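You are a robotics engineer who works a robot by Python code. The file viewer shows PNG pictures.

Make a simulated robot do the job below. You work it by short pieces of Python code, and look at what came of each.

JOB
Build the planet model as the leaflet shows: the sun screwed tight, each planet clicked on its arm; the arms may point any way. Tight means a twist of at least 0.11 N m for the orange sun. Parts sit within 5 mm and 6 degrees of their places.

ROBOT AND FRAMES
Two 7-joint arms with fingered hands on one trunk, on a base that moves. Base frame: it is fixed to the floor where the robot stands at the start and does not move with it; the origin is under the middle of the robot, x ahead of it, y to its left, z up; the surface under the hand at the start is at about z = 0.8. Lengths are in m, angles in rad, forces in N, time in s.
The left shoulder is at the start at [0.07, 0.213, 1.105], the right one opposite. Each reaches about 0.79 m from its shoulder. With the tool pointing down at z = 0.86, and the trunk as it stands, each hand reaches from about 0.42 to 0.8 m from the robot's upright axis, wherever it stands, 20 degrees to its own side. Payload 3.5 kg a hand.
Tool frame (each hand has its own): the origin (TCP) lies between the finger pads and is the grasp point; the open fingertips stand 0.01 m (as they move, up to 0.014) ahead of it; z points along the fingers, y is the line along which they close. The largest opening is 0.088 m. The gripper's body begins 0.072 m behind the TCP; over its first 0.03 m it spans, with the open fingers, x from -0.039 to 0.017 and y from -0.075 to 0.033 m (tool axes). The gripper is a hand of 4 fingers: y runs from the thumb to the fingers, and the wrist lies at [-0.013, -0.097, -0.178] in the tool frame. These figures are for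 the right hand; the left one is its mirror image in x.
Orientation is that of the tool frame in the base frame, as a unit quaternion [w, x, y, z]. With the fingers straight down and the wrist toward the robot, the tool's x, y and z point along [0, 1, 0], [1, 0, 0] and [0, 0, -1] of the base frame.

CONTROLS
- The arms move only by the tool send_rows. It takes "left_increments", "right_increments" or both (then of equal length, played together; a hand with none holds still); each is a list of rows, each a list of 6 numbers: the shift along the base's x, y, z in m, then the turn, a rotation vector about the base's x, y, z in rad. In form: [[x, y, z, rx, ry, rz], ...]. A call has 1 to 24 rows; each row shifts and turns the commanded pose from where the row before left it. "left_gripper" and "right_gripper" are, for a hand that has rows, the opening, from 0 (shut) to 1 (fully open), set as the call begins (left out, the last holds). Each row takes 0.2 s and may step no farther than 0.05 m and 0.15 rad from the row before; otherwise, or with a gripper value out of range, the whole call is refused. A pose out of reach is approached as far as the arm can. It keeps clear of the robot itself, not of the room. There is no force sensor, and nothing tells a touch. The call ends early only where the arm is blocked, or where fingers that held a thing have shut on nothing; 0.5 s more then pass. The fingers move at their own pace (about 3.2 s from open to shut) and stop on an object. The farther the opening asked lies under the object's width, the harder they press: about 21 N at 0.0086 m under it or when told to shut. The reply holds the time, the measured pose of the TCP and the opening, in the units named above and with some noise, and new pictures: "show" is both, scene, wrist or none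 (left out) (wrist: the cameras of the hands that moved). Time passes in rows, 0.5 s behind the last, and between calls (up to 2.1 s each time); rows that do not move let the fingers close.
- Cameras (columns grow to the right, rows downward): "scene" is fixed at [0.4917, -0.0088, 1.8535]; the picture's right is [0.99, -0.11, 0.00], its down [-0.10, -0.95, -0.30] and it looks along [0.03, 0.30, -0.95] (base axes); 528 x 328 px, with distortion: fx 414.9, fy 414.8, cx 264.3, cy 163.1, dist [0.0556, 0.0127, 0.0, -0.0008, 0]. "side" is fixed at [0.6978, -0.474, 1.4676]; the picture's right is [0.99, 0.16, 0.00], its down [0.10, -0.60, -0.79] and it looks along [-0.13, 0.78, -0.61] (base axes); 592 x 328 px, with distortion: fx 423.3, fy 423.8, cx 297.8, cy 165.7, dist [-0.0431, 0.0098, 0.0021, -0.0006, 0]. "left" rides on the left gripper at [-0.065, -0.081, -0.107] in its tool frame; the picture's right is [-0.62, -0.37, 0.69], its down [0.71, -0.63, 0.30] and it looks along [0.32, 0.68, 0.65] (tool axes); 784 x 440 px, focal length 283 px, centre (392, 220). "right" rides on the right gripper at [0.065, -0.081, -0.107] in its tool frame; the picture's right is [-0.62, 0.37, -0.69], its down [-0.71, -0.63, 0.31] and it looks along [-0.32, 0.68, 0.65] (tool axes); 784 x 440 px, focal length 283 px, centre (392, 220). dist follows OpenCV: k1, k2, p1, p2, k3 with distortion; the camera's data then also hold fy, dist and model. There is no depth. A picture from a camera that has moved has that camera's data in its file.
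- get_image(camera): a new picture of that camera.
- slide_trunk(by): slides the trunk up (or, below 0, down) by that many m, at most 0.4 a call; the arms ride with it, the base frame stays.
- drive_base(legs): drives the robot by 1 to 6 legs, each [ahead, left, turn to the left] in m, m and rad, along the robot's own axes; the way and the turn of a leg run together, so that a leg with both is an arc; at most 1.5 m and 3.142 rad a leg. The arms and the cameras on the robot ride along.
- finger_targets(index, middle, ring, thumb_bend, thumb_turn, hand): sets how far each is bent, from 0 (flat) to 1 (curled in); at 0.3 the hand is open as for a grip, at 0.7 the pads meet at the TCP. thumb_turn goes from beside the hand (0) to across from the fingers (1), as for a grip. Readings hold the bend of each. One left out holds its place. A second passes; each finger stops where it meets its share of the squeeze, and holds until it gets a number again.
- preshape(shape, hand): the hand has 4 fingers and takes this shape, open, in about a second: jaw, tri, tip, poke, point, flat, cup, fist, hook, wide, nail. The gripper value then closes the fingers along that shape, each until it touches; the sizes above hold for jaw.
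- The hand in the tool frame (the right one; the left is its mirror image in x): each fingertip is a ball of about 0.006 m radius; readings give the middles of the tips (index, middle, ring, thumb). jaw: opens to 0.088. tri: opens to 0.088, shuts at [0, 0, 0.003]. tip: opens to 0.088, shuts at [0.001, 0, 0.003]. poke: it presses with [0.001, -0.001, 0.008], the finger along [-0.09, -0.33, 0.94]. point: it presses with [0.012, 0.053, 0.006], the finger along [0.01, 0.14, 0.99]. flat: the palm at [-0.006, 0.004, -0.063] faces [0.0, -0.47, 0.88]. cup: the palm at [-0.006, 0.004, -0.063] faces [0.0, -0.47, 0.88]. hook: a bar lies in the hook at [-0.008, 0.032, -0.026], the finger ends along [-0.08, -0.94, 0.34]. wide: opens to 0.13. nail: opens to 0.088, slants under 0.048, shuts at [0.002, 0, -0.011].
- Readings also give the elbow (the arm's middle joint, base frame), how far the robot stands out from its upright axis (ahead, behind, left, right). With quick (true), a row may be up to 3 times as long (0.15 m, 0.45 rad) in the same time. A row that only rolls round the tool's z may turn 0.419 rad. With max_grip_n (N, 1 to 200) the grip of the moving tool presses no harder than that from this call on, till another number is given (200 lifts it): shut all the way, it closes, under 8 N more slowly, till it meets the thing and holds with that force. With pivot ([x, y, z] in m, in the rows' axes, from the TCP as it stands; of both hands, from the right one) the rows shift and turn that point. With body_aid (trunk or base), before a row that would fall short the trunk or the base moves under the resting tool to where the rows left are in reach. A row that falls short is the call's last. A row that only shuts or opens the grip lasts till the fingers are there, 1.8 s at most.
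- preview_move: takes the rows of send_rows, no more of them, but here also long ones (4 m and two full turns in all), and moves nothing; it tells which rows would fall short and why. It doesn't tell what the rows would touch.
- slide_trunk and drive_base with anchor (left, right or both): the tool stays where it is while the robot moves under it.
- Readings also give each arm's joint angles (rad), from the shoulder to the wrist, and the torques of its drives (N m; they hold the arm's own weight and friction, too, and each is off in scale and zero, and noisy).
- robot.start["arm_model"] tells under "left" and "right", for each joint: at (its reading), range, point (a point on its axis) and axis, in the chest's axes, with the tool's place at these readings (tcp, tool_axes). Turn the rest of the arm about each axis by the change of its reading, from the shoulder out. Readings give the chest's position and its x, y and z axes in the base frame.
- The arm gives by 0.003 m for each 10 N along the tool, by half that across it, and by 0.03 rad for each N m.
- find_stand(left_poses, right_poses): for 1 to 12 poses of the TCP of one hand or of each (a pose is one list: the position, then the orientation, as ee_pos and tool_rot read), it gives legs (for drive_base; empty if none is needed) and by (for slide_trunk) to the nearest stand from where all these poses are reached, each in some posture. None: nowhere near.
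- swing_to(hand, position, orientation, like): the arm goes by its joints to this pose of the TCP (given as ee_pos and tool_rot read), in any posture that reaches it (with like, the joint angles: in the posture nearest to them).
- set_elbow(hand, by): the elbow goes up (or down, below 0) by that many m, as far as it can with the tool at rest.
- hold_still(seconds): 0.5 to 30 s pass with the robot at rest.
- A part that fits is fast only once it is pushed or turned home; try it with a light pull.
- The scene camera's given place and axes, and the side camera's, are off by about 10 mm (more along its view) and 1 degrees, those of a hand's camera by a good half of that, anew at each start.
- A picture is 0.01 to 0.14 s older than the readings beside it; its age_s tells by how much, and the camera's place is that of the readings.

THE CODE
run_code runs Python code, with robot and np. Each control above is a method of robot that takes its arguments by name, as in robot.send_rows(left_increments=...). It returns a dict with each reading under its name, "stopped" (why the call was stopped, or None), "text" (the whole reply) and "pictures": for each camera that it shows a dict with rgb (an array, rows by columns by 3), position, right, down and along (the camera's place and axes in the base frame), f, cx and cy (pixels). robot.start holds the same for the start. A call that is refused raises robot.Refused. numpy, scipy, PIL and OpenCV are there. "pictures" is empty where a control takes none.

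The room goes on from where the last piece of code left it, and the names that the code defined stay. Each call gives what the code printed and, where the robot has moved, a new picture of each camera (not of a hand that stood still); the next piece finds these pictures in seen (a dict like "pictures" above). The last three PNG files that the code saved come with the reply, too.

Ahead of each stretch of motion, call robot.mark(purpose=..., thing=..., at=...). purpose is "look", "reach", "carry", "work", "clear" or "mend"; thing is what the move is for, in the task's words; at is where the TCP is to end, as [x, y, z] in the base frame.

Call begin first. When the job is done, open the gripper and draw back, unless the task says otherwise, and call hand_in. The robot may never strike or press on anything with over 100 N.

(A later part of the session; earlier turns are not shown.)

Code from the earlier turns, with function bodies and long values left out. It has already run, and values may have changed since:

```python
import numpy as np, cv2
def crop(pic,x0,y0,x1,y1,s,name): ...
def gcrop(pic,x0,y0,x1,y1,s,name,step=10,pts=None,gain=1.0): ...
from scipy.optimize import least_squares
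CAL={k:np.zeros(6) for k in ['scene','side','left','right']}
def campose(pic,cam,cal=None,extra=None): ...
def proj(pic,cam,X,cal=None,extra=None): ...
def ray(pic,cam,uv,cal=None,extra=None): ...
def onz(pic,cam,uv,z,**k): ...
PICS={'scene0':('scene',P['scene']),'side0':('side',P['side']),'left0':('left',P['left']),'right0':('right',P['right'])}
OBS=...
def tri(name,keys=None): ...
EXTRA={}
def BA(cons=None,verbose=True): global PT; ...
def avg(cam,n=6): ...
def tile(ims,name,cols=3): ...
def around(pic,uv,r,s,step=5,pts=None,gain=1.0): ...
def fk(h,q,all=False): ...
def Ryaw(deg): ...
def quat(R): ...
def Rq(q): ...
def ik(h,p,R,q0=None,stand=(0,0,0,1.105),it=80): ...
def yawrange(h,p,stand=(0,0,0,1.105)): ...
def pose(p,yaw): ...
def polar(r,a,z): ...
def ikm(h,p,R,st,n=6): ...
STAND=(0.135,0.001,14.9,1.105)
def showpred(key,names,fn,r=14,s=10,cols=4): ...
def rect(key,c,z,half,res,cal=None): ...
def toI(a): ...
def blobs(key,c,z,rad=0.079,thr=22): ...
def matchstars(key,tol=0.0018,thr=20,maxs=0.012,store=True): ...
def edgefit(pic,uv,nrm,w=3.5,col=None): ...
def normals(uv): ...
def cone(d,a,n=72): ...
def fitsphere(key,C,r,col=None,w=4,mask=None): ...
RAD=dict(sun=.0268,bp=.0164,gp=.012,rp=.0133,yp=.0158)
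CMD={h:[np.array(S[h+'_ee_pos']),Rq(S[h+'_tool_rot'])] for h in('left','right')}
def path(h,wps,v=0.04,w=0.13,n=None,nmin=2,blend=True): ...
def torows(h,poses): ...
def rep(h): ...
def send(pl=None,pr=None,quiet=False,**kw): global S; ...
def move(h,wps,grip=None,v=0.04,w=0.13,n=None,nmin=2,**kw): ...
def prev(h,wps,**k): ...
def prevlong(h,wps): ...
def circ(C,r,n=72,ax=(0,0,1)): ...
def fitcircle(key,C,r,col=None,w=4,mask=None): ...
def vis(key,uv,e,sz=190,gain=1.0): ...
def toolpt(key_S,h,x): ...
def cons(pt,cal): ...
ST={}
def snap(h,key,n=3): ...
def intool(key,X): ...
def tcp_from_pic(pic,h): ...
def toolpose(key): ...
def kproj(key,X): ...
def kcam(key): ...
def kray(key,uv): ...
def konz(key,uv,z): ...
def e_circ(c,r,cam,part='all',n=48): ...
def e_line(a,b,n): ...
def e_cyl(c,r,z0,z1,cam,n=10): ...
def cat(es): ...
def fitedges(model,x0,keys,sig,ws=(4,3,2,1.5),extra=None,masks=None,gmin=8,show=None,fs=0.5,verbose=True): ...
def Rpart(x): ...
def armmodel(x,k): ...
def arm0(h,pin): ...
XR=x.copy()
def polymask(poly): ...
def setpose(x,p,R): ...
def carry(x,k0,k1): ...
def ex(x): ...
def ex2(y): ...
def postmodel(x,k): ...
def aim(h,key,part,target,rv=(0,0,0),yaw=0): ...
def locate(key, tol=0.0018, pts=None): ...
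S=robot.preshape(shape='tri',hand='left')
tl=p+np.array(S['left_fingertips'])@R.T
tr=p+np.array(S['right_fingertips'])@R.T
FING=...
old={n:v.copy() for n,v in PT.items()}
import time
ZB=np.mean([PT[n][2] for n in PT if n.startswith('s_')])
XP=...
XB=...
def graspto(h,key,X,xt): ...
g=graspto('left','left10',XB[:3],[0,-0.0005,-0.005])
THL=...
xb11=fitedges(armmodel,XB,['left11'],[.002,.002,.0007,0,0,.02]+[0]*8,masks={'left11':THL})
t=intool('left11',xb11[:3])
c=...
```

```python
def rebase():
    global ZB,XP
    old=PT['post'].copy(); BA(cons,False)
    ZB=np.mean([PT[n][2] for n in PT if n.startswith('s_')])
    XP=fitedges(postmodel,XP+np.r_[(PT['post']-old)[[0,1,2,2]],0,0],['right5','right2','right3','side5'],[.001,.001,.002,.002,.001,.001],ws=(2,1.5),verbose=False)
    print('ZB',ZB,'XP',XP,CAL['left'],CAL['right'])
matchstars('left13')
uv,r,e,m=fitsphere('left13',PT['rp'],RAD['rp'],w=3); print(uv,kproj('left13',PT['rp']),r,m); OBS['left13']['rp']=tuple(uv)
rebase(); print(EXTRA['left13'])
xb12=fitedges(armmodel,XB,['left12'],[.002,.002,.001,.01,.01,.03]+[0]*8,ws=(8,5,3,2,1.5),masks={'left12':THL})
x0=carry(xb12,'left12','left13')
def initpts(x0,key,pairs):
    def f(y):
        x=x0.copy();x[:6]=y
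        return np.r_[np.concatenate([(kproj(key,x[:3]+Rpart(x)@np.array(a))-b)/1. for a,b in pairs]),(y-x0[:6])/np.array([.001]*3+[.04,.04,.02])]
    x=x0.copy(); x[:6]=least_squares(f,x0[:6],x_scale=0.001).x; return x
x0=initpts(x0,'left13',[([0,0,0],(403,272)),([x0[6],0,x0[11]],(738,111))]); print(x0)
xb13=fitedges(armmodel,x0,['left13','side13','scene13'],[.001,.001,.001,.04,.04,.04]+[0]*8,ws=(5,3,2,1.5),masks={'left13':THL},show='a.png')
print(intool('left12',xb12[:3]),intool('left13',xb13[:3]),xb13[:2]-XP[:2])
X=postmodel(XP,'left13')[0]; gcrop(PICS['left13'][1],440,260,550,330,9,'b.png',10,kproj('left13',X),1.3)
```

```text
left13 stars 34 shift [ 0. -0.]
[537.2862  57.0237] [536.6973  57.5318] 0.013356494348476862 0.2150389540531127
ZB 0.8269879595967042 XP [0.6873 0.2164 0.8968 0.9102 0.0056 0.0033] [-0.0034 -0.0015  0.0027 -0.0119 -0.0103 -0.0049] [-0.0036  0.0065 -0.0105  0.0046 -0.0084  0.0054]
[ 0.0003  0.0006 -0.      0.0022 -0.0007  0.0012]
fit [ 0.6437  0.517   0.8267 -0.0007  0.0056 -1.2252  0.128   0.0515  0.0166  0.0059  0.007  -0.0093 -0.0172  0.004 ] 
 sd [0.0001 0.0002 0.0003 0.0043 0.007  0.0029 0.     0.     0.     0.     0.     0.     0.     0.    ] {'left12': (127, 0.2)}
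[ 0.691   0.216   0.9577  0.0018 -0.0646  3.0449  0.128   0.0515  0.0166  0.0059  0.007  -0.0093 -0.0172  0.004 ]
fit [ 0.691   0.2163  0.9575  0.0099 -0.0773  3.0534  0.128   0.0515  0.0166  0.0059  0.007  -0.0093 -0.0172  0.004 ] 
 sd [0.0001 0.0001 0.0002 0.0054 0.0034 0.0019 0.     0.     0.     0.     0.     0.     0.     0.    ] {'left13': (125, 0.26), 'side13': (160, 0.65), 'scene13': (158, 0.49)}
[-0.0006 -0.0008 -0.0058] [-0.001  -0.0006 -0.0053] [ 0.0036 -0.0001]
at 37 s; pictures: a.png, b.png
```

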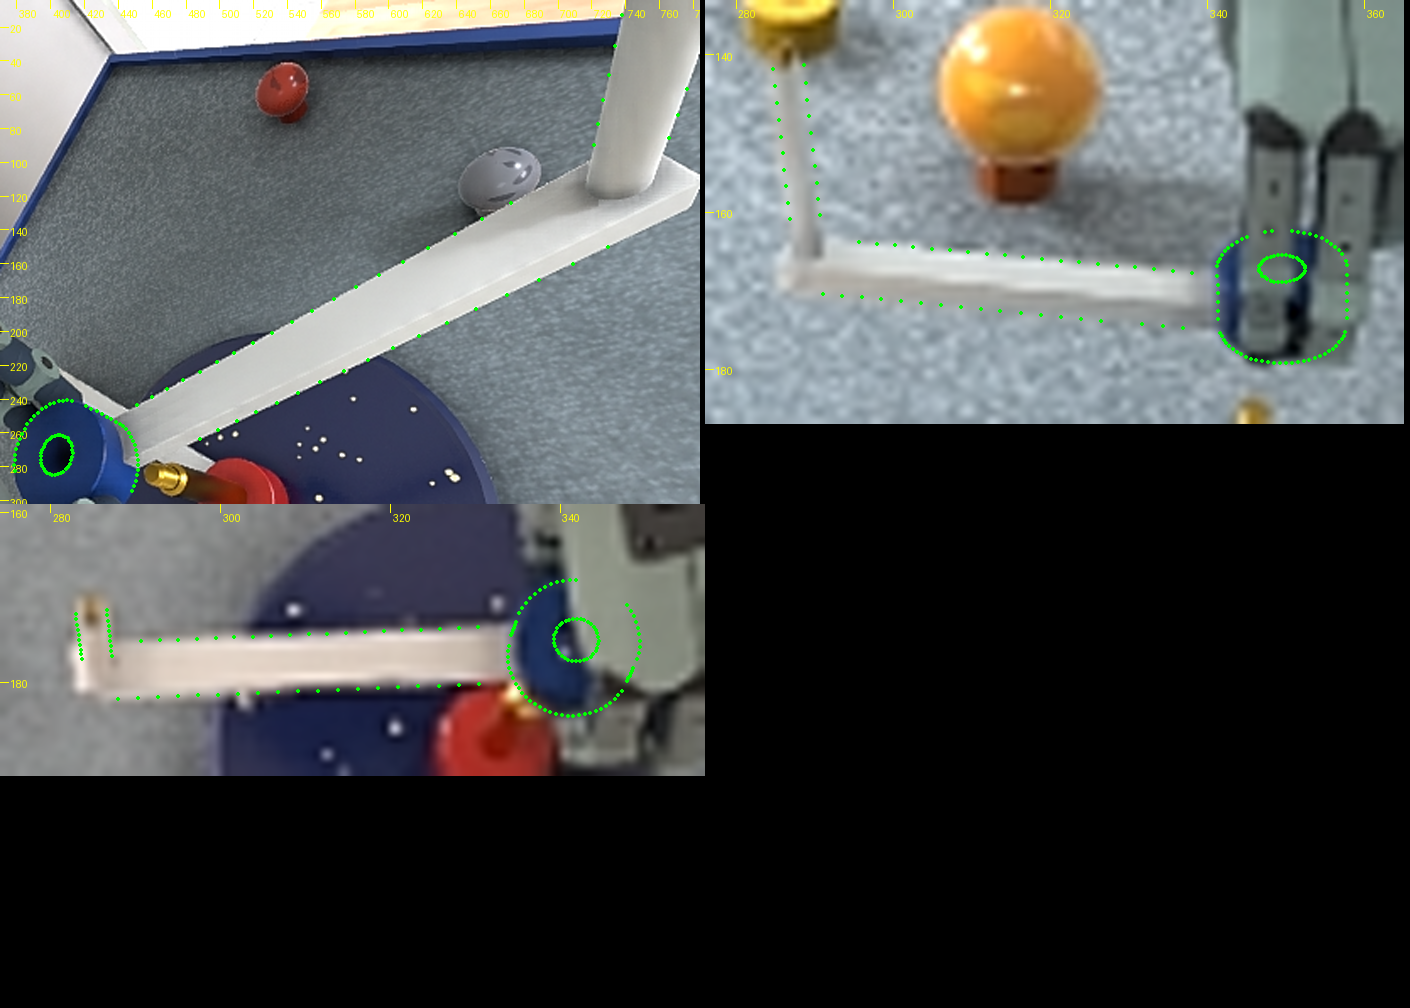

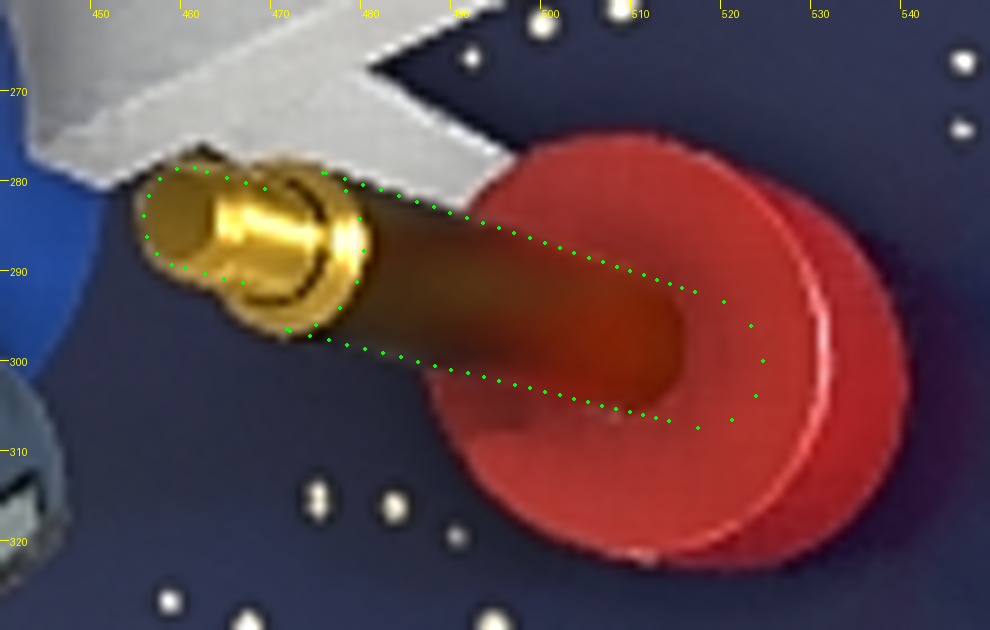

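```python
pa,Ra=aim('left','left13',xb13[:3],[XP[0],XP[1],0.922],-np.r_[xb13[3:5],0],yaw=3)
r=robot.preview_move(left_increments=torows('left',[(pa+[0,0,.014],Ra),(pa,Ra),(pa-[0,0,.06],Ra)])); print(r['text'])
if r['text'].startswith('every'):
    move('left',[(pa+[0,0,0.014],Ra,0.012),(pa,Ra,0.006)],w=0.045)
    snap('left','left14'); PICS['side14']=('side',avg('side',3)); locate('left14')
    xb14=fitedges(armmodel,carry(xb13,'left13','left14'),['left14'],[.0005,.0005,.0005,.02,.02,.02]+[0]*8,ws=(4,2,1.5),masks={'left14':THL})
    print(xb14[:2]-XP[:2],intool('left14',xb14[:3]))
```

```text
every row is in reach
left fingertips at the last pose, as now bent (base frame): [[0.681, 0.196, 0.852], [0.695, 0.199, 0.851], [0.709, 0.224, 0.907], [0.68, 0.236, 0.852]]
left t 39.1 pos [0.6867 0.2154 0.9141] err mm [ 2.9 -1.3 -0.3] rot err mrad [ 3.   0.6 -4.4] open 0.0256 stopped None
   bend [0.59, 0.6, 1.0, 0.57, 1.0] tips [[-0.0071, 0.0187, 0.0023], [0.0075, 0.0168, 0.0027], [0.0214, -0.003, -0.0548], [0.0001, -0.0212, 0.0018]] 
   q [1.803, 0.07, 0.148, 0.602, -1.115, -1.037, -0.581] tau [17.28, -0.62, 1.7, -3.81, -0.47, 0.33, 0.11] elbow [0.4277, 0.3141, 1.147] chest z 1.1064
NOTE ["left joints allow a turn about the tool's z of: [0.175, -0.698]"]
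left14 stars 29 shift [-0.0004 -0.0002]
  extra [ 0.0001  0.0002  0.001   0.0008 -0.0004 -0.0008] rms px 0.18773280029006423
fit [ 0.6874  0.2158  0.9208 -0.0029  0.0188  3.1162  0.128   0.0515  0.0166  0.0059  0.007  -0.0093 -0.0172  0.004 ] 
 sd [0.0002 0.0002 0.0003 0.0089 0.006  0.0031 0.     0.     0.     0.     0.     0.     0.     0.    ] {'left14': (121, 0.21)}
[ 0.     -0.0006] [-0.001  -0.001  -0.0058]
at 39 s; pictures: scene, left, side
```

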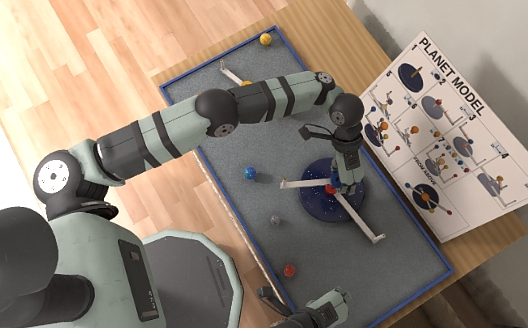

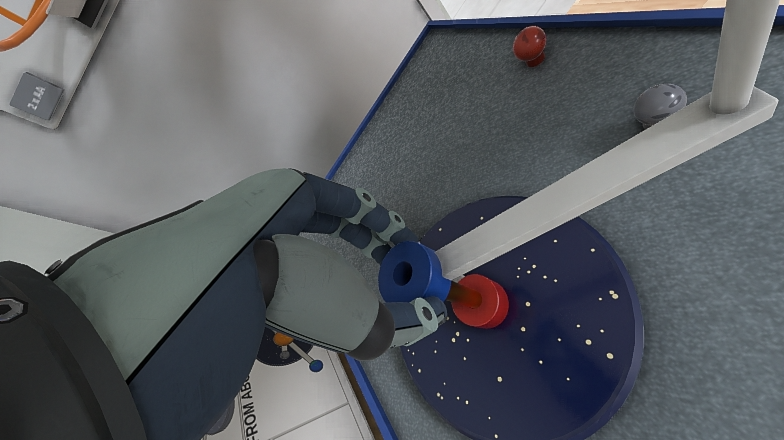

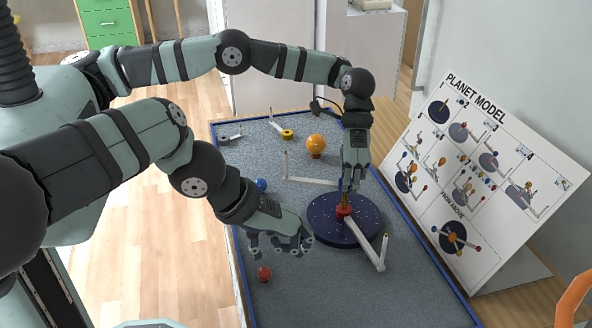

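```python
pa,Ra=aim('left','left14',xb14[:3],[XP[0],XP[1],0.919],-0.7*np.r_[xb14[3:5],0])
move('left',[(pa,Ra,0.002),(pa-[0,0,0.017],Ra,0.004)])
snap('left','left15'); locate('left15')
xb15=fitedges(armmodel,carry(xb14,'left14','left15'),['left15'],[.0007,.0007,.0007,.02,.02,.02]+[0]*8,ws=(5,3,2,1.5),masks={'left15':THL})
t=intool('left15',xb15[:3]); print(xb15[:2]-XP[:2],t)
if xb15[2]<0.9045 and abs(t[2]+0.0056)<0.0012:
    move('left',[(CMD['left'][0]+[0,0,0.870-xb15[2]],None,0.008),(CMD['left'][0]+[0,0,0.8635-xb15[2]],None,0.003)])
    snap('left','left16'); locate('left16')
    xb16=fitedges(armmodel,carry(xb15,'left15','left16'),['left16'],[.0007,.0007,.0007,.02,.02,.02]+[0]*8,ws=(5,3,2,1.5),masks={'left16':THL},show='a.png')
    print(xb16[:2]-XP[:2],intool('left16',xb16[:3]))
```

```text
left t 40.8 pos [0.6854 0.2148 0.8952] err mm [ 1.6 -2.6 -0.4] rot err mrad [-1.8  3.3 -4.2] open 0.0243 stopped None
   bend [0.6, 0.59, 1.0, 0.6, 1.0] tips [[-0.0084, 0.0165, 0.0034], [0.009, 0.0187, 0.0028], [0.0214, -0.003, -0.0548], [0.0018, -0.02, 0.0021]] 
   q [1.787, 0.054, 0.077, 0.62, -1.134, -0.955, -0.6] tau [15.83, -1.04, 1.51, -3.12, -0.72, -0.03, 0.11] elbow [0.4309, 0.312, 1.1405] chest z 1.1048
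NOTE ["left joints allow a turn about the tool's z of: [0.0, -0.698]"]
left15 stars 27 shift [-0.0022  0.0014]
  extra [ 0.0017 -0.001   0.001   0.0007 -0.0013 -0.0033] rms px 0.2064327253618599
fit [ 0.6866  0.2167  0.9023 -0.0001  0.0232  3.0976  0.128   0.0515  0.0166  0.0059  0.007  -0.0093 -0.0172  0.004 ] 
 sd [0.0002 0.0002 0.0003 0.011  0.0063 0.0036 0.     0.     0.     0.     0.     0.     0.     0.    ] {'left15': (118, 0.65)}
[-0.0008  0.0004] [-0.0005 -0.001  -0.0066]
left t 42.7 pos [0.6852 0.2149 0.8569] err mm [ 1.4 -2.5  0.1] rot err mrad [-1.8  3.3 -4.2] open 0.0246 stopped None
   bend [0.6, 0.6, 1.0, 0.56, 1.0] tips [[-0.007, 0.0183, 0.0027], [0.009, 0.0187, 0.0028], [0.0214, -0.003, -0.0548], [-0.0003, -0.0201, 0.0021]] 
   q [1.707, 0.047, 0.058, 0.586, -1.101, -0.916, -0.656] tau [15.39, 0.31, 1.23, -3.29, -0.65, -0.4, 0.11] elbow [0.4314, 0.312, 1.1193] chest z 1.1048
NOTE ["left joints allow a turn about the tool's z of: [0.0, -0.698]"]
left16 stars 26 shift [-0.0014 -0.0005]
  extra [ 0.0015  0.      0.0001  0.0031  0.0002 -0.0012] rms px 0.1490550271284343
fit [ 0.6864  0.2167  0.8646 -0.0046  0.0093  3.1115  0.128   0.0515  0.0166  0.0059  0.007  -0.0093 -0.0172  0.004 ] 
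 sd [0.0003 0.0002 0.0004 0.0102 0.0074 0.0038 0.     0.     0.     0.     0.     0.     0.     0.    ] {'left16': (104, 0.24)}
[-0.0009  0.0003] [-0.0007 -0.0011 -0.0064]
at 43 s; pictures: scene, left, side, a.png
```

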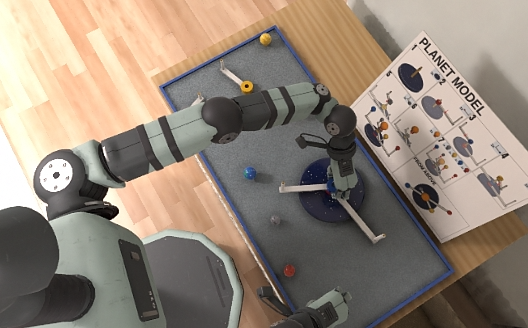

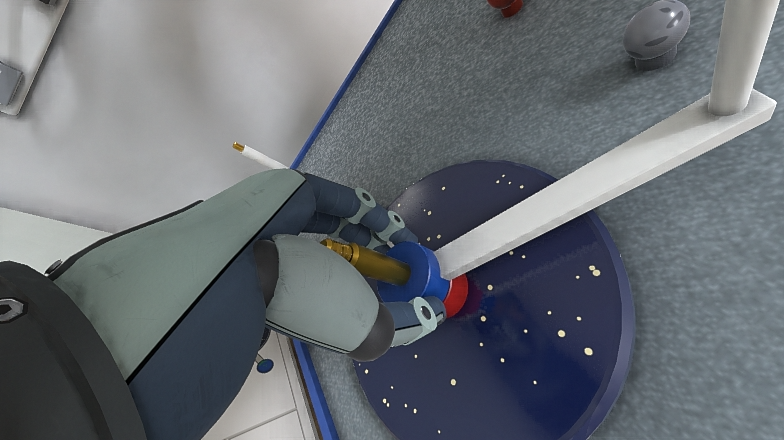

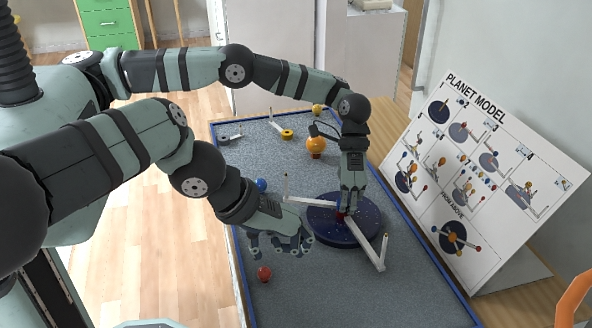

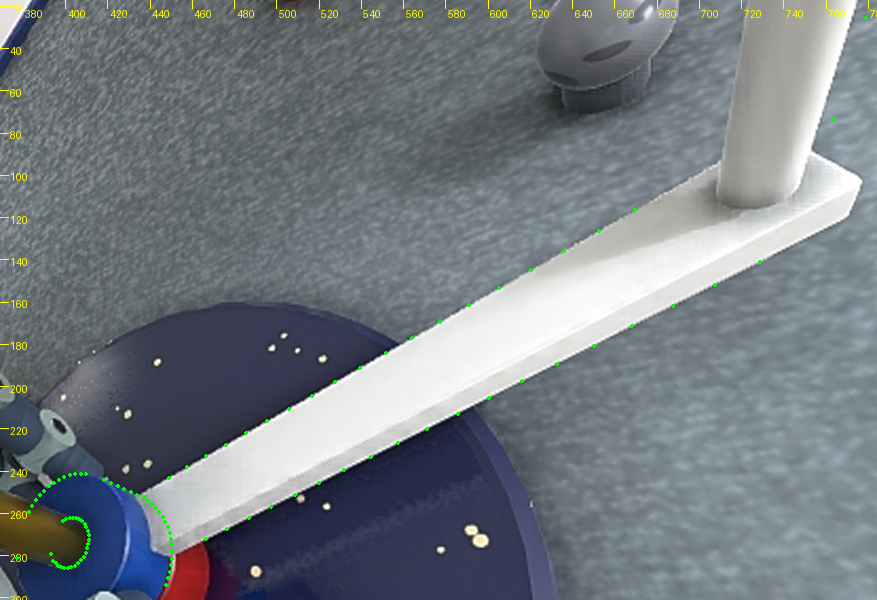

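```python
XY=fitedges(armmodel,np.r_[arm0('yh','ypin')[:8],XB[8:]],['left1','scene5','side5'],[.001,.001,.0003,0,0,.02,.002]+[0]*7,ws=(2,1.5))
yh=XY[:3]; c=CMD['left'][0]
robot.mark(purpose="clear",thing="blue arm",at=[float(c[0]),float(c[1]),0.935])
move('left',[(c+[0,0,-0.001],None)],grip=0.56,n=3)
robot.mark(purpose="reach",thing="yellow arm",at=[float(yh[0]),float(yh[1]),0.821])
move('left',[(c+[0,0,0.078],None,0.025),(c+[-0.025,0.04,0.105],-62),(yh+[0.015,-0.025,0.085],36),(yh+[0,0,0.04],43,0.03)])
snap('left','left17')
for c_ in('scene','side'): PICS[c_+'17']=(c_,avg(c_,3))
xy17=fitedges(armmodel,XY,['left17'],[.002,.002,.0005,0,0,.02,.0005]+[0]*7,ws=(5,3,2,1.5),masks={'left17':THL},show='a.png')
print(intool('left17',xy17[:3]))
```

```text
fit [ 0.4991  0.5312  0.8267  0.      0.      2.3214  0.0902  0.0326  0.0166  0.0059  0.007  -0.0093 -0.0172  0.004 ] 
 sd [0.0002 0.0002 0.0002 0.     0.     0.0046 0.0004 0.     0.     0.     0.     0.     0.     0.    ] {'left1': (146, 0.14), 'scene5': (146, 0.26), 'side5': (146, 0.16)}
left t 44.7 pos [0.685  0.2154 0.8556] err mm [ 1.2 -2.  -0.2] rot err mrad [-2.1  5.3 -4.2] open 0.0489 stopped None
   bend [0.48, 0.47, 0.95, 0.48, 1.0] tips [[-0.0071, 0.0316, 0.0035], [0.0084, 0.0303, 0.0037], [0.0209, -0.0061, -0.0466], [-0.0003, -0.032, 0.0016]] 
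   q [1.707, 0.045, 0.051, 0.592, -1.103, -0.909, -0.654] tau [16.58, -0.05, 1.78, -4.34, -0.38, 0.22, 0.04] elbow [0.4334, 0.3095, 1.1206] chest z 1.1048
NOTE ["left joints allow a turn about the tool's z of: [0.0, -0.698]"]
left t 50.2 pos [0.4996 0.5282 0.8664] err mm [ 0.5 -3.  -0.3] rot err mrad [ 2.6  1.  -0.5] open 0.0489 stopped None
   bend [0.48, 0.47, 0.95, 0.48, 1.0] tips [[-0.0071, 0.0316, 0.0035], [0.008, 0.0307, 0.004], [0.0209, -0.0061, -0.0466], [-0.0003, -0.032, 0.0016]] 
   q [2.288, 0.021, -0.658, 1.981, -0.377, 0.267, 0.197] tau [11.33, -3.34, -2.63, -2.35, 0.32, 0.33, 0.07] elbow [0.3742, 0.3062, 1.2806] chest z 1.105
NOTE ["left joints allow a turn about the tool's z of: [1.92, -4.189]"]
fit [ 0.4982  0.5319  0.8269  0.      0.      2.3218  0.0902  0.0326  0.0166  0.0059  0.007  -0.0093 -0.0172  0.004 ] 
 sd [0.0001 0.0003 0.0004 0.     0.     0.004  0.0005 0.     0.     0.     0.     0.     0.     0.    ] {'left17': (87, 0.12)}
[0.0026 0.0015 0.0394]
at 50 s; pictures: scene, left, side, a.png
```

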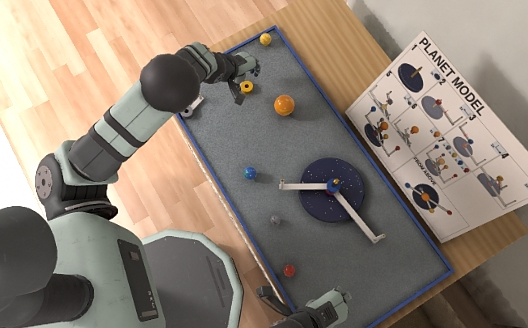

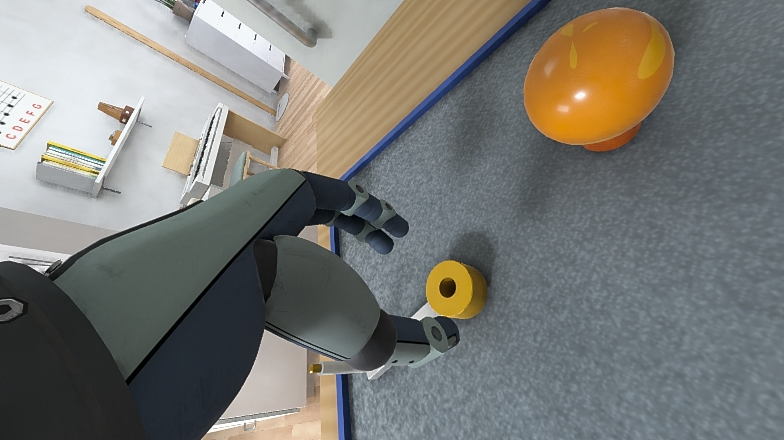

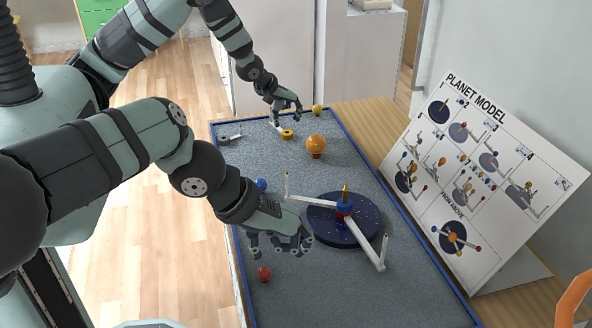

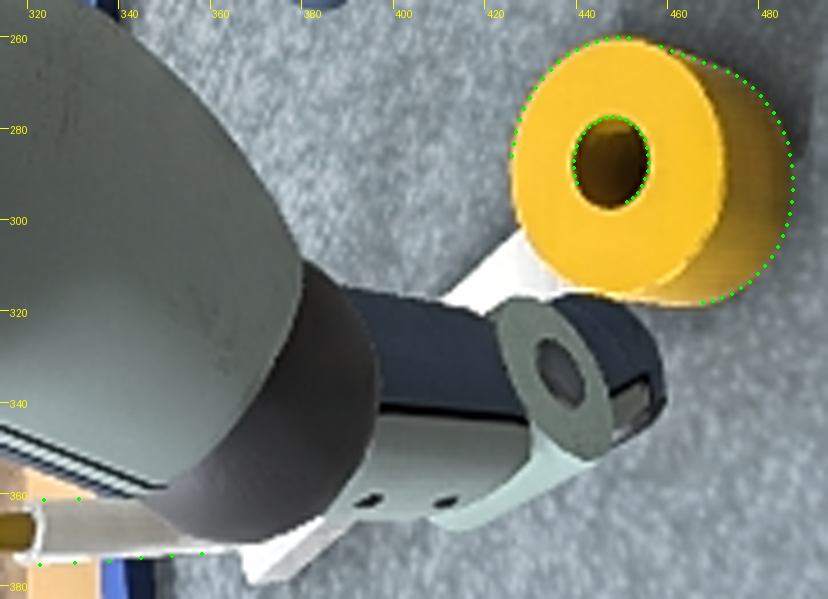

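```python
g=graspto('left','left17',xy17[:3],[0,-0.0005,-0.005])+[0,-0.0007,0]
move('left',[(g+[0,0,0.018],None,0.02),(g,None,0.012)])
snap('left','left18')
xy18=fitedges(armmodel,xy17,['left18'],[.002,.002,.0007,0,0,.005]+[0]*8,masks={'left18':THL})
t=intool('left18',xy18[:3]); print(t)
if np.abs(t-[0,0,-0.005]).max()<0.0025:
    move('left',[(CMD['left'][0],None)],grip=0.0,n=5,max_grip_n=18)
    snap('left','left19')
    if 0.021<S['left_opening']<0.030:
        robot.mark(purpose="carry",thing="yellow arm",at=[float(XP[0]),float(XP[1]),0.876])
        c=CMD['left'][0]
        move('left',[(c+[0,0,0.02],43,0.015),(c+[0.01,-0.02,0.09],41),(c+[0.05,-0.09,0.13],33),(np.r_[XP[:2]+[-0.015,0.025],0.953],12),(np.r_[XP[:2],0.950],10,0.025)])
        snap('left','left20')
        for c_ in('scene','side'): PICS[c_+'20']=(c_,avg(c_,3))
        locate('left20')
        xy20=fitedges(armmodel,carry(xy18,'left18','left20'),['left20','side20'],[.001,.001,.001,.03,.03,.04]+[0]*8,ws=(4,3,2,1.5),masks={'left20':THL},show='a.png')
        print(intool('left20',xy20[:3]),xy20[:2]-XP[:2])
```

```text
left t 51.4 pos [0.4983 0.5318 0.8223] err mm [-0.5 -2.2 -0. ] rot err mrad [ 2.6  1.  -0.5] open 0.0489 stopped None
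   bend [0.48, 0.47, 0.95, 0.48, 1.0] tips [[-0.0071, 0.0316, 0.0035], [0.008, 0.0307, 0.004], [0.0209, -0.0061, -0.0466], [-0.0003, -0.032, 0.0016]] 
   q [2.164, 0.072, -0.614, 1.934, -0.349, 0.36, 0.209] tau [12.13, -2.41, -2.96, -1.37, 0.16, 0.45, 0.01] elbow [0.3894, 0.3245, 1.2482] chest z 1.105
NOTE ["left joints allow a turn about the tool's z of: [1.745, -4.189]"]
fit [ 0.4987  0.5306  0.8277  0.      0.      2.3225  0.0902  0.0326  0.0166  0.0059  0.007  -0.0093 -0.0172  0.004 ] 
 sd [0.0001 0.0003 0.0003 0.     0.     0.0026 0.     0.     0.     0.     0.     0.     0.     0.    ] {'left18': (97, 0.2)}
[-0.0008  0.0006 -0.0047]
left t 53.6 pos [0.4981 0.5318 0.8224] err mm [-0.7 -2.2  0.1] rot err mrad [ 2.6  1.  -0.5] open 0.0255 stopped None
   bend [0.59, 0.59, 1.0, 0.57, 1.0] tips [[-0.0073, 0.0183, 0.0024], [0.0075, 0.0182, 0.0033], [0.0209, -0.0054, -0.0543], [0.0004, -0.0211, 0.0035]] 
   q [2.166, 0.072, -0.614, 1.934, -0.349, 0.36, 0.209] tau [12.35, -2.71, -2.75, -1.61, 0.25, 0.44, 0.05] elbow [0.3894, 0.3245, 1.2482] chest z 1.105
NOTE ["left joints allow a turn about the tool's z of: [1.745, -4.189]"]
left t 57.4 pos [0.6872 0.2157 0.9493] err mm [-0.1 -0.7 -0.7] rot err mrad [0.  0.  2.4] open 0.0259 stopped None
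   bend [0.58, 0.59, 1.0, 0.56, 1.0] tips [[-0.0066, 0.0191, 0.0033], [0.0075, 0.0182, 0.0033], [0.0204, -0.0045, -0.055], [-0.0001, -0.0208, 0.0019]] 
   q [2.484, -0.216, 0.218, 1.672, 0.108, -0.147, 0.182] tau [13.18, 3.6, -0.22, -3.84, 0.15, 0.49, 0.01] elbow [0.3626, 0.2061, 1.3194] chest z 1.1059
NOTE ["left joints allow a turn about the tool's z of: [1.745, -0.175]"]
left20 stars 30 shift [-0.0013 -0.002 ]
  extra [ 0.001   0.0016  0.0012  0.0008  0.0003 -0.0025] rms px 0.25043835191198216
fit [ 0.6884  0.2142  0.9541 -0.0036 -0.0064  1.7806  0.0902  0.0326  0.0166  0.0059  0.007  -0.0093 -0.0172  0.004 ] 
 sd [0.0002 0.0002 0.0003 0.0072 0.0083 0.0033 0.     0.     0.     0.     0.     0.     0.     0.    ] {'left20': (98, 0.24), 'side20': (140, 0.15)}
[-0.0014 -0.0004 -0.0046] [ 0.0011 -0.0022]
at 57 s; pictures: scene, left, side, a.png
```

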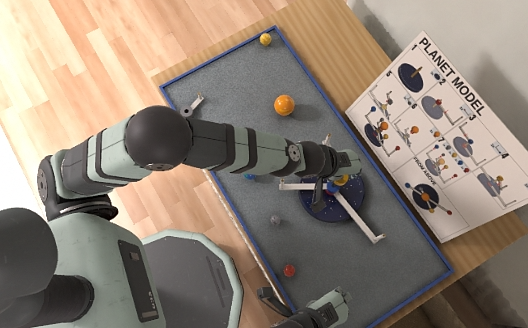

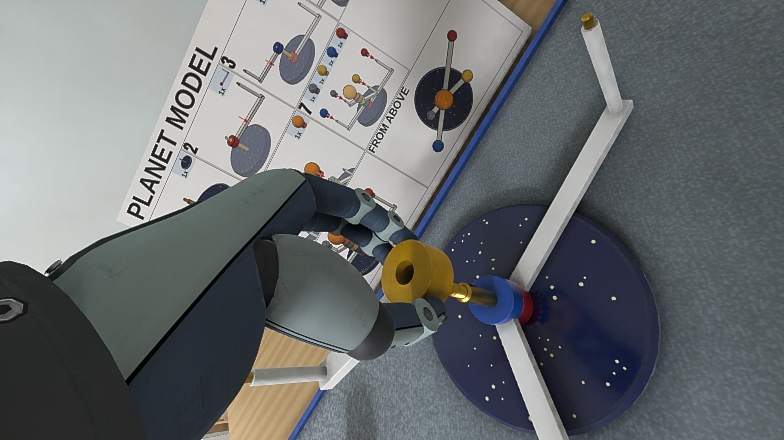

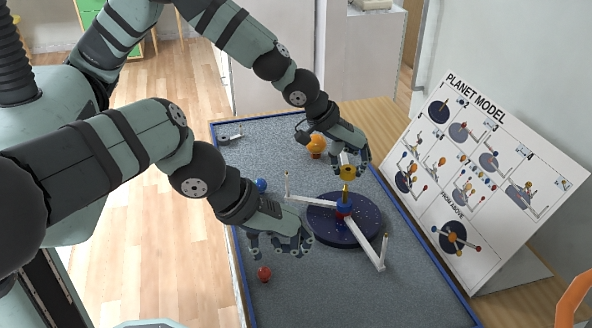

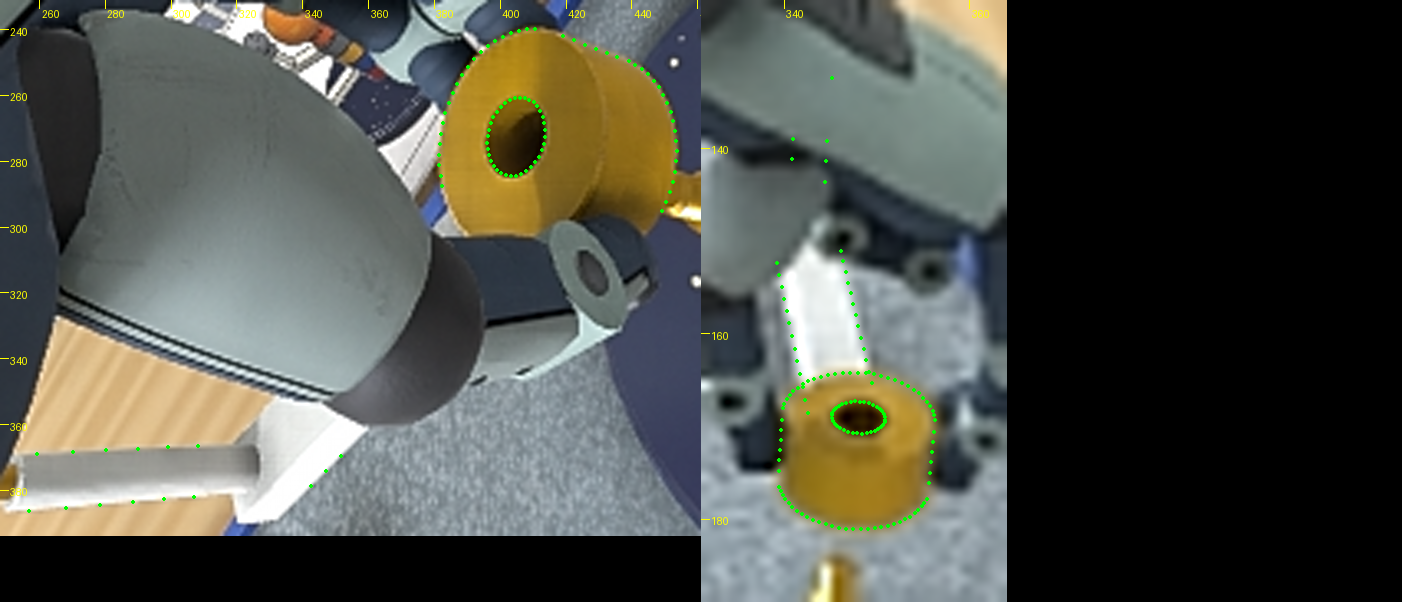

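```python
N=[20]
def newkey(h):
    N[0]+=1; k=h+str(N[0]); snap(h,k); return k
def track(h,x,k0,mask,side=True):
    k=newkey(h); locate(k); ks=[k]
    if side: PICS['side%d'%N[0]]=('side',avg('side',3)); ks.append('side%d'%N[0])
    x=fitedges(armmodel,carry(x,k0,k),ks,[.0007,.0007,.0007,.015,.015,.02]+[0]*8,ws=(4,3,2,1.5),masks={k:mask},verbose=False,show='a.png')
    print('>>',k,'hub',x[:6],'off',x[:2]-XP[:2],'in tool',intool(k,x[:3])); return x,k
def threadhub(x,k,ztop):
    t0=intool(k,x[:3])
    pa,Ra=aim('left',k,x[:3],[XP[0],XP[1],0.922],-0.7*np.r_[x[3:5],0])
    move('left',[(pa+[0,0,0.014],Ra,0.012),(pa,Ra,0.006)],w=0.045)
    x,k=track('left',x,k,THL)
    if np.linalg.norm(x[:2]-XP[:2])>0.002 or abs(intool(k,x[:3])[2]-t0[2])>0.0012: return x,k
    pa,Ra=aim('left',k,x[:3],[XP[0],XP[1],0.9195])
    move('left',[(pa,Ra,0.002),(pa-[0,0,0.014],Ra,0.004)])
    x,k=track('left',x,k,THL)
    if x[2]>0.908 or abs(intool(k,x[:3])[2]-t0[2])>0.0015: return x,k
    move('left',[(CMD['left'][0]+[0,0,ztop+0.006-x[2]],None,0.008),(CMD['left'][0]+[0,0,ztop-x[2]],None,0.003)])
    return track('left',x,k,THL)
xy,ky=threadhub(xy20,'left20',0.8815)
```

```text
left t 58.9 pos [0.6878 0.2171 0.9181] err mm [ 1.6 -1.5  0.2] rot err mrad [-0.2  1.4  4. ] open 0.0259 stopped None
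   bend [0.58, 0.59, 1.0, 0.56, 1.0] tips [[-0.0066, 0.0191, 0.0033], [0.0075, 0.0182, 0.0033], [0.0204, -0.0045, -0.055], [-0.0001, -0.0208, 0.0019]] 
   q [2.403, -0.183, 0.257, 1.672, 0.171, -0.075, 0.147] tau [12.79, 2.34, 0.05, -4.26, 0.16, 0.46, 0.01] elbow [0.3736, 0.2211, 1.2991] chest z 1.1049
NOTE ["left joints allow a turn about the tool's z of: [1.745, -0.349]"]
left21 stars 29 shift [-0.0027 -0.0004]
  extra [ 0.0026  0.0007  0.0002 -0.0006  0.0002 -0.0033] rms px 0.16878524353445257
>> left21 hub [ 0.6877  0.2158  0.9233 -0.0059 -0.0026  1.778 ] off [ 0.0004 -0.0006] in tool [-0.0017 -0.0008 -0.0051]
left t 60.5 pos [0.6859 0.2188 0.899 ] err mm [ 0.  -0.5 -1.1] rot err mrad [-0.2  1.4  2.4] open 0.0255 stopped None
   bend [0.58, 0.59, 1.0, 0.56, 1.0] tips [[-0.0081, 0.0176, 0.0026], [0.0084, 0.0177, 0.0036], [0.0204, -0.0045, -0.055], [-0.0001, -0.0208, 0.0019]] 
   q [2.36, -0.188, 0.248, 1.67, 0.169, -0.035, 0.147] tau [12.85, 2.49, -0.61, -4.1, 0.65, 0.62, 0.03] elbow [0.379, 0.2197, 1.2889] chest z 1.1049
NOTE ["left joints allow a turn about the tool's z of: [1.745, -0.349]"]
left22 stars 29 shift [-0.0016 -0.001 ]
  extra [ 0.0016  0.0011 -0.      0.0001  0.0007 -0.0021] rms px 0.09836524248028548
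>> left22 hub [ 0.6872  0.2166  0.9048 -0.0317  0.0014  1.7736] off [-0.0001  0.0002] in tool [-0.0017 -0.0007 -0.0048]
left t 62.0 pos [0.6861 0.2185 0.8773] err mm [ 0.2 -0.8  0.6] rot err mrad [-0.2  1.4  2.4] open 0.0241 stopped None
   bend [0.59, 0.6, 1.0, 0.56, 1.0] tips [[-0.0081, 0.0176, 0.0026], [0.0082, 0.0176, 0.0028], [0.0204, -0.0045, -0.055], [-0.0001, -0.0208, 0.0019]] 
   q [2.302, -0.197, 0.237, 1.662, 0.173, 0.012, 0.15] tau [13.42, 2.65, -0.95, -3.93, 0.81, 0.65, -0.01] elbow [0.3917, 0.2206, 1.2778] chest z 1.1049
NOTE ["left joints allow a turn about the tool's z of: [1.745, -0.349]"]
left23 stars 25 shift [-0.0024 -0.0019]
  extra [ 0.0023  0.0017  0.0009 -0.0005  0.0008 -0.0016] rms px 0.08914697316620789
>> left23 hub [ 0.6871  0.2164  0.8826 -0.0153  0.0012  1.7673] off [-0.0003 -0.    ] in tool [-0.0022 -0.0011 -0.0054]
at 62 s; pictures: scene, left, side, a.png
```

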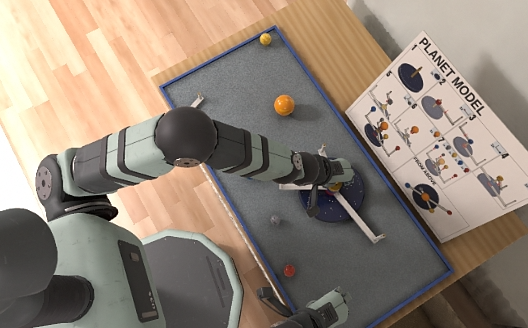

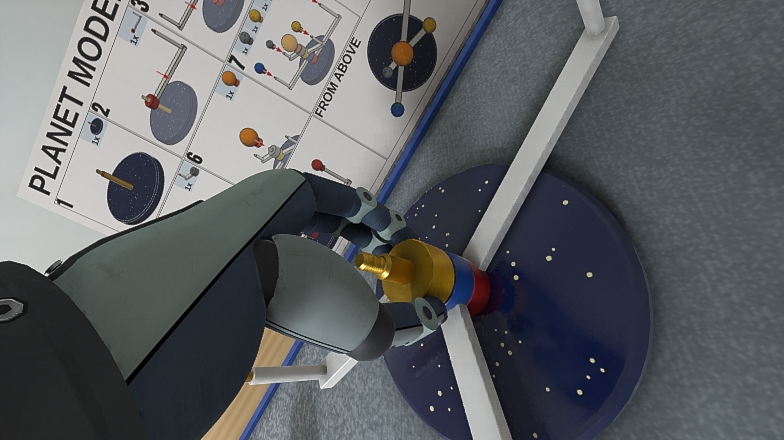

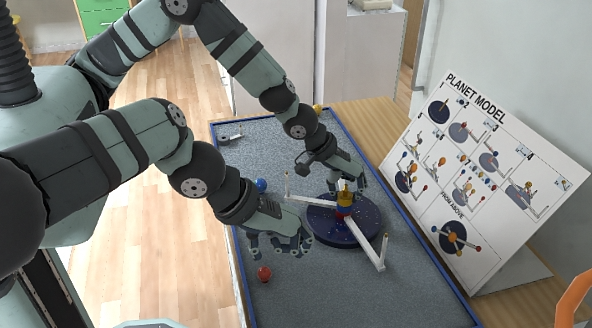

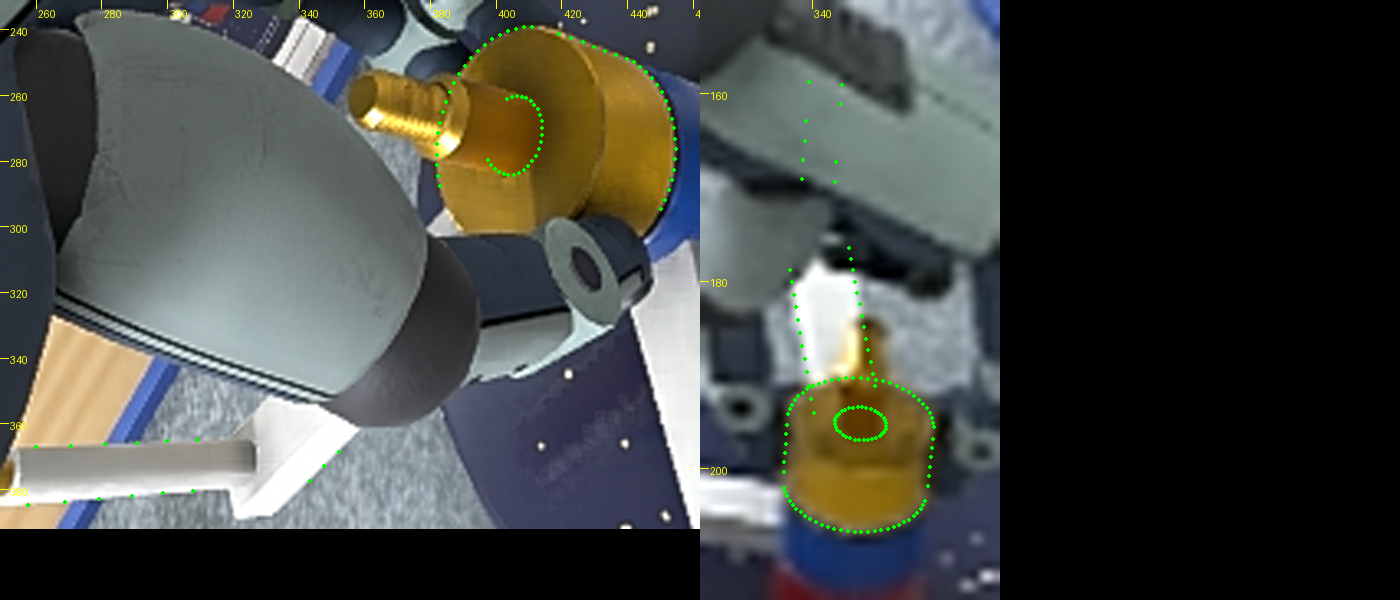

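```python
XG=fitedges(armmodel,np.r_[arm0('gh','gpin')[:8],XB[8:]],['left1','left0','scene20','side20'],[.001,.001,.0003,0,0,.02,.002]+[0]*7,ws=(2,1.5),show='a.png')
gh=XG[:3]; c=CMD['left'][0]
prevlong('left',[(c+[0,0,0.07],10),(gh+[0.03,-0.02,0.09],108),(gh+[0,0,-0.005],115),(gh+[0,0,0.1],115),(np.r_[XP[:2],0.95],10),(np.r_[XP[:2],0.895],10)])
q,e=ik('left',gh,Ryaw(115),S['left_joint angles'],STAND); print(q,e)
```

```text
fit [ 0.3291  0.4738  0.8268  0.      0.      0.7765  0.0551  0.0138  0.0166  0.0059  0.007  -0.0093 -0.0172  0.004 ] 
 sd [0.0001 0.0001 0.0002 0.     0.     0.0059 0.0006 0.     0.     0.     0.     0.     0.     0.    ] {'left1': (134, 0.31), 'left0': (132, 0.23), 'scene20': (134, 0.44), 'side20': (134, 0.23)}
every row is in reach
left fingertips at the last pose, as now bent (base frame): [[0.707, 0.21, 0.891], [0.703, 0.226, 0.891], [0.68, 0.235, 0.949], [0.667, 0.211, 0.892]]
[ 2.3284  0.1761 -0.1377  2.3384  0.6645  0.0451  1.5473] 5.56259172266376e-05
at 62 s; pictures: scene, side, a.png
```

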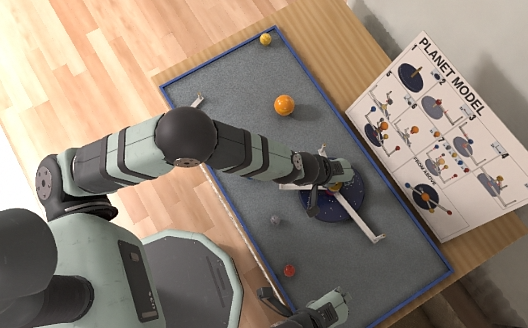

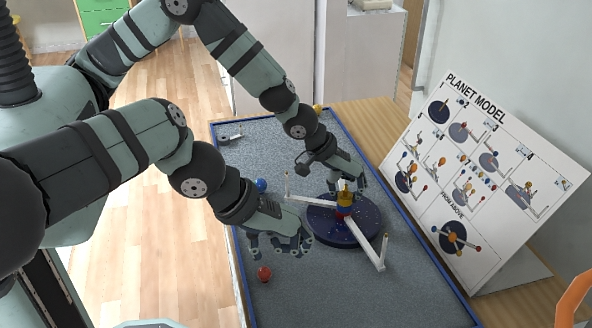

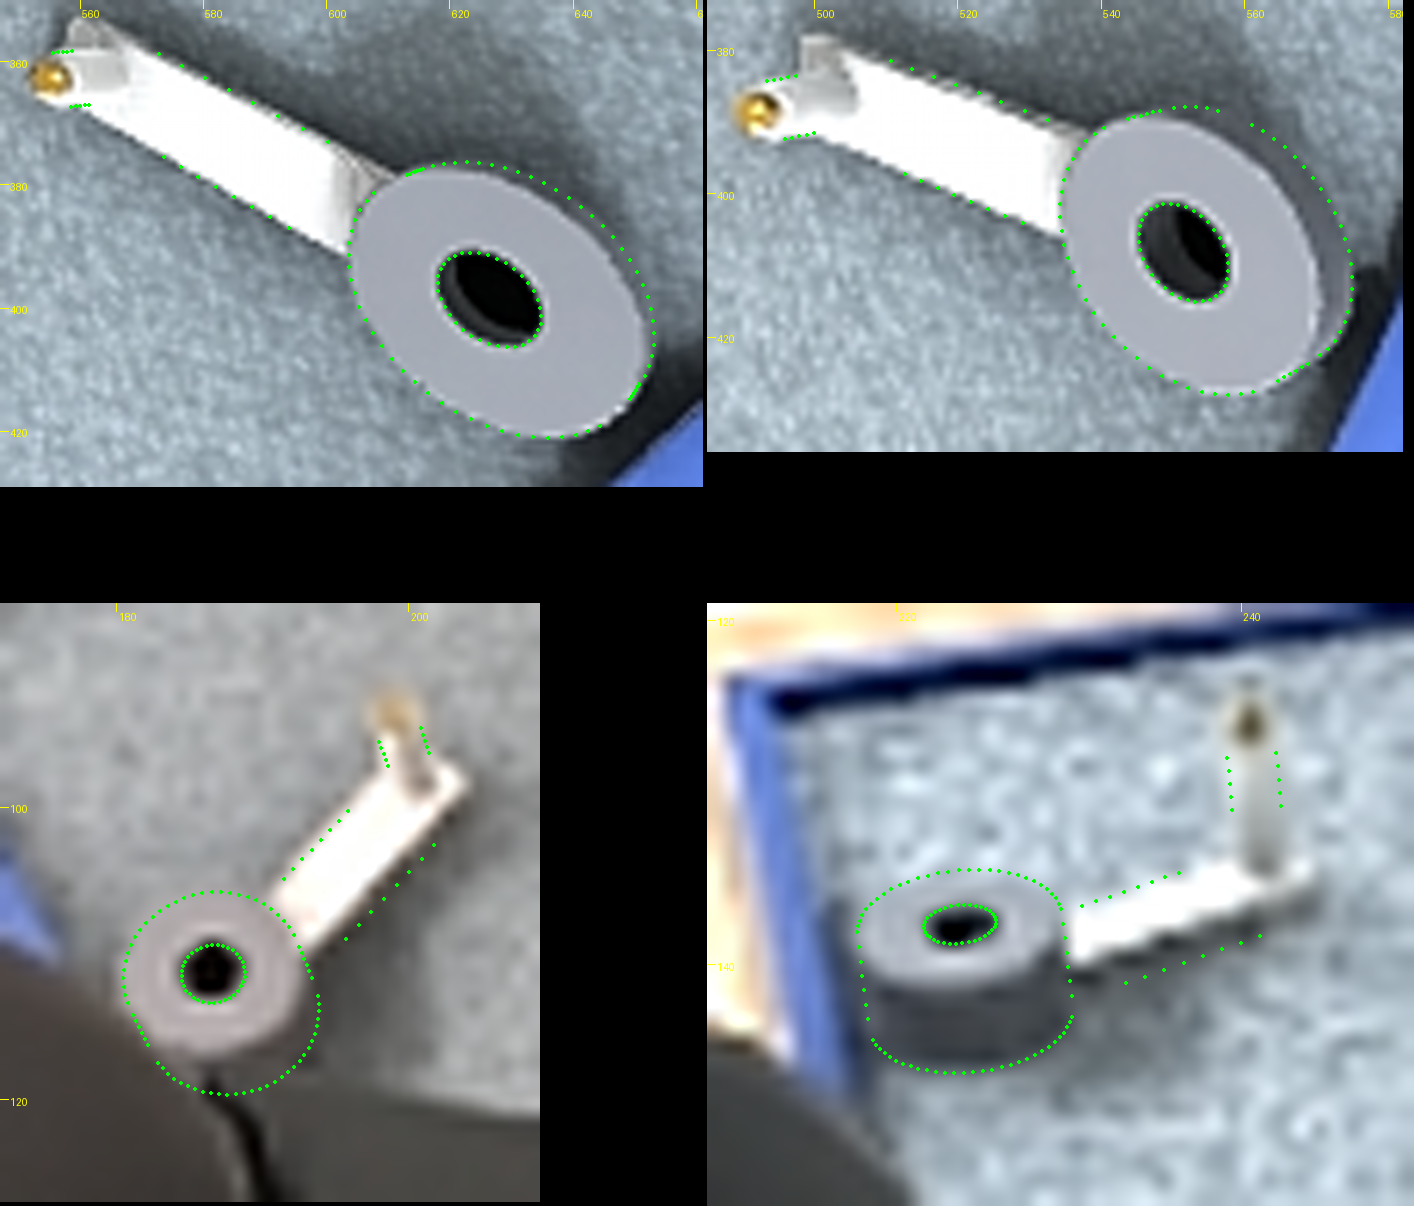

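```python
robot.mark(purpose="clear",thing="yellow arm",at=[float(c[0]),float(c[1]),0.95])
move('left',[(c+[0,0,-0.0005],None)],grip=0.56,n=3)
robot.mark(purpose="reach",thing="grey arm",at=[float(gh[0]),float(gh[1]),0.822])
move('left',[(c+[0,0,0.065],None,0.025),(c+[-0.03,0.02,0.085],18),(gh+[0.025,-0.02,0.085],108),(gh+[0,0,0.04],115,0.03)])
k=newkey('left')
for c_ in('scene','side'): PICS[c_+k[4:]]=(c_,avg(c_,3))
xg=fitedges(armmodel,XG,[k],[.002,.002,.0005,0,0,.02,.0005]+[0]*7,ws=(5,3,2,1.5),masks={k:THL},show='a.png')
print(k,intool(k,xg[:3]))
```

```text
left t 63.9 pos [0.6867 0.2193 0.8757] err mm [ 0.8  0.  -0.5] rot err mrad [-0.2  1.4  2.4] open 0.0488 stopped None
   bend [0.48, 0.48, 0.95, 0.48, 1.0] tips [[-0.0067, 0.0306, 0.0026], [0.0083, 0.0304, 0.0026], [0.0202, -0.0055, -0.0474], [-0.0001, -0.0308, 0.0025]] 
   q [2.302, -0.197, 0.237, 1.663, 0.173, 0.016, 0.15] tau [13.9, 2.57, 0.6, -3.13, 0.22, 0.49, 0.07] elbow [0.3898, 0.222, 1.2779] chest z 1.1049
NOTE ["left joints allow a turn about the tool's z of: [1.92, -0.349]"]
left t 68.9 pos [0.331  0.4721 0.8662] err mm [ 1.9 -1.7 -0.6] rot err mrad [-3.9 -0.9 -0.7] open 0.0488 stopped None
   bend [0.48, 0.48, 0.95, 0.48, 1.0] tips [[-0.0067, 0.0306, 0.0026], [0.0083, 0.0304, 0.0026], [0.0202, -0.0055, -0.0474], [-0.0001, -0.0308, 0.0025]] 
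   q [2.501, 0.131, -0.176, 2.398, 0.637, -0.044, 1.482] tau [9.55, -3.2, -0.45, -0.02, 1.01, 0.12, 0.09] elbow [0.329, 0.3174, 1.321] chest z 1.1051
NOTE ["left joints allow a turn about the tool's z of: [0.349, -2.443]"]
fit [ 0.328   0.4737  0.8269  0.      0.      0.7702  0.0548  0.0138  0.0166  0.0059  0.007  -0.0093 -0.0172  0.004 ] 
 sd [0.0003 0.0002 0.0004 0.     0.     0.0048 0.0002 0.     0.     0.     0.     0.     0.     0.    ] {'left24': (109, 0.17)}
left24 [0.0007 0.0035 0.041 ]
at 69 s; pictures: scene, left, side, a.png
```

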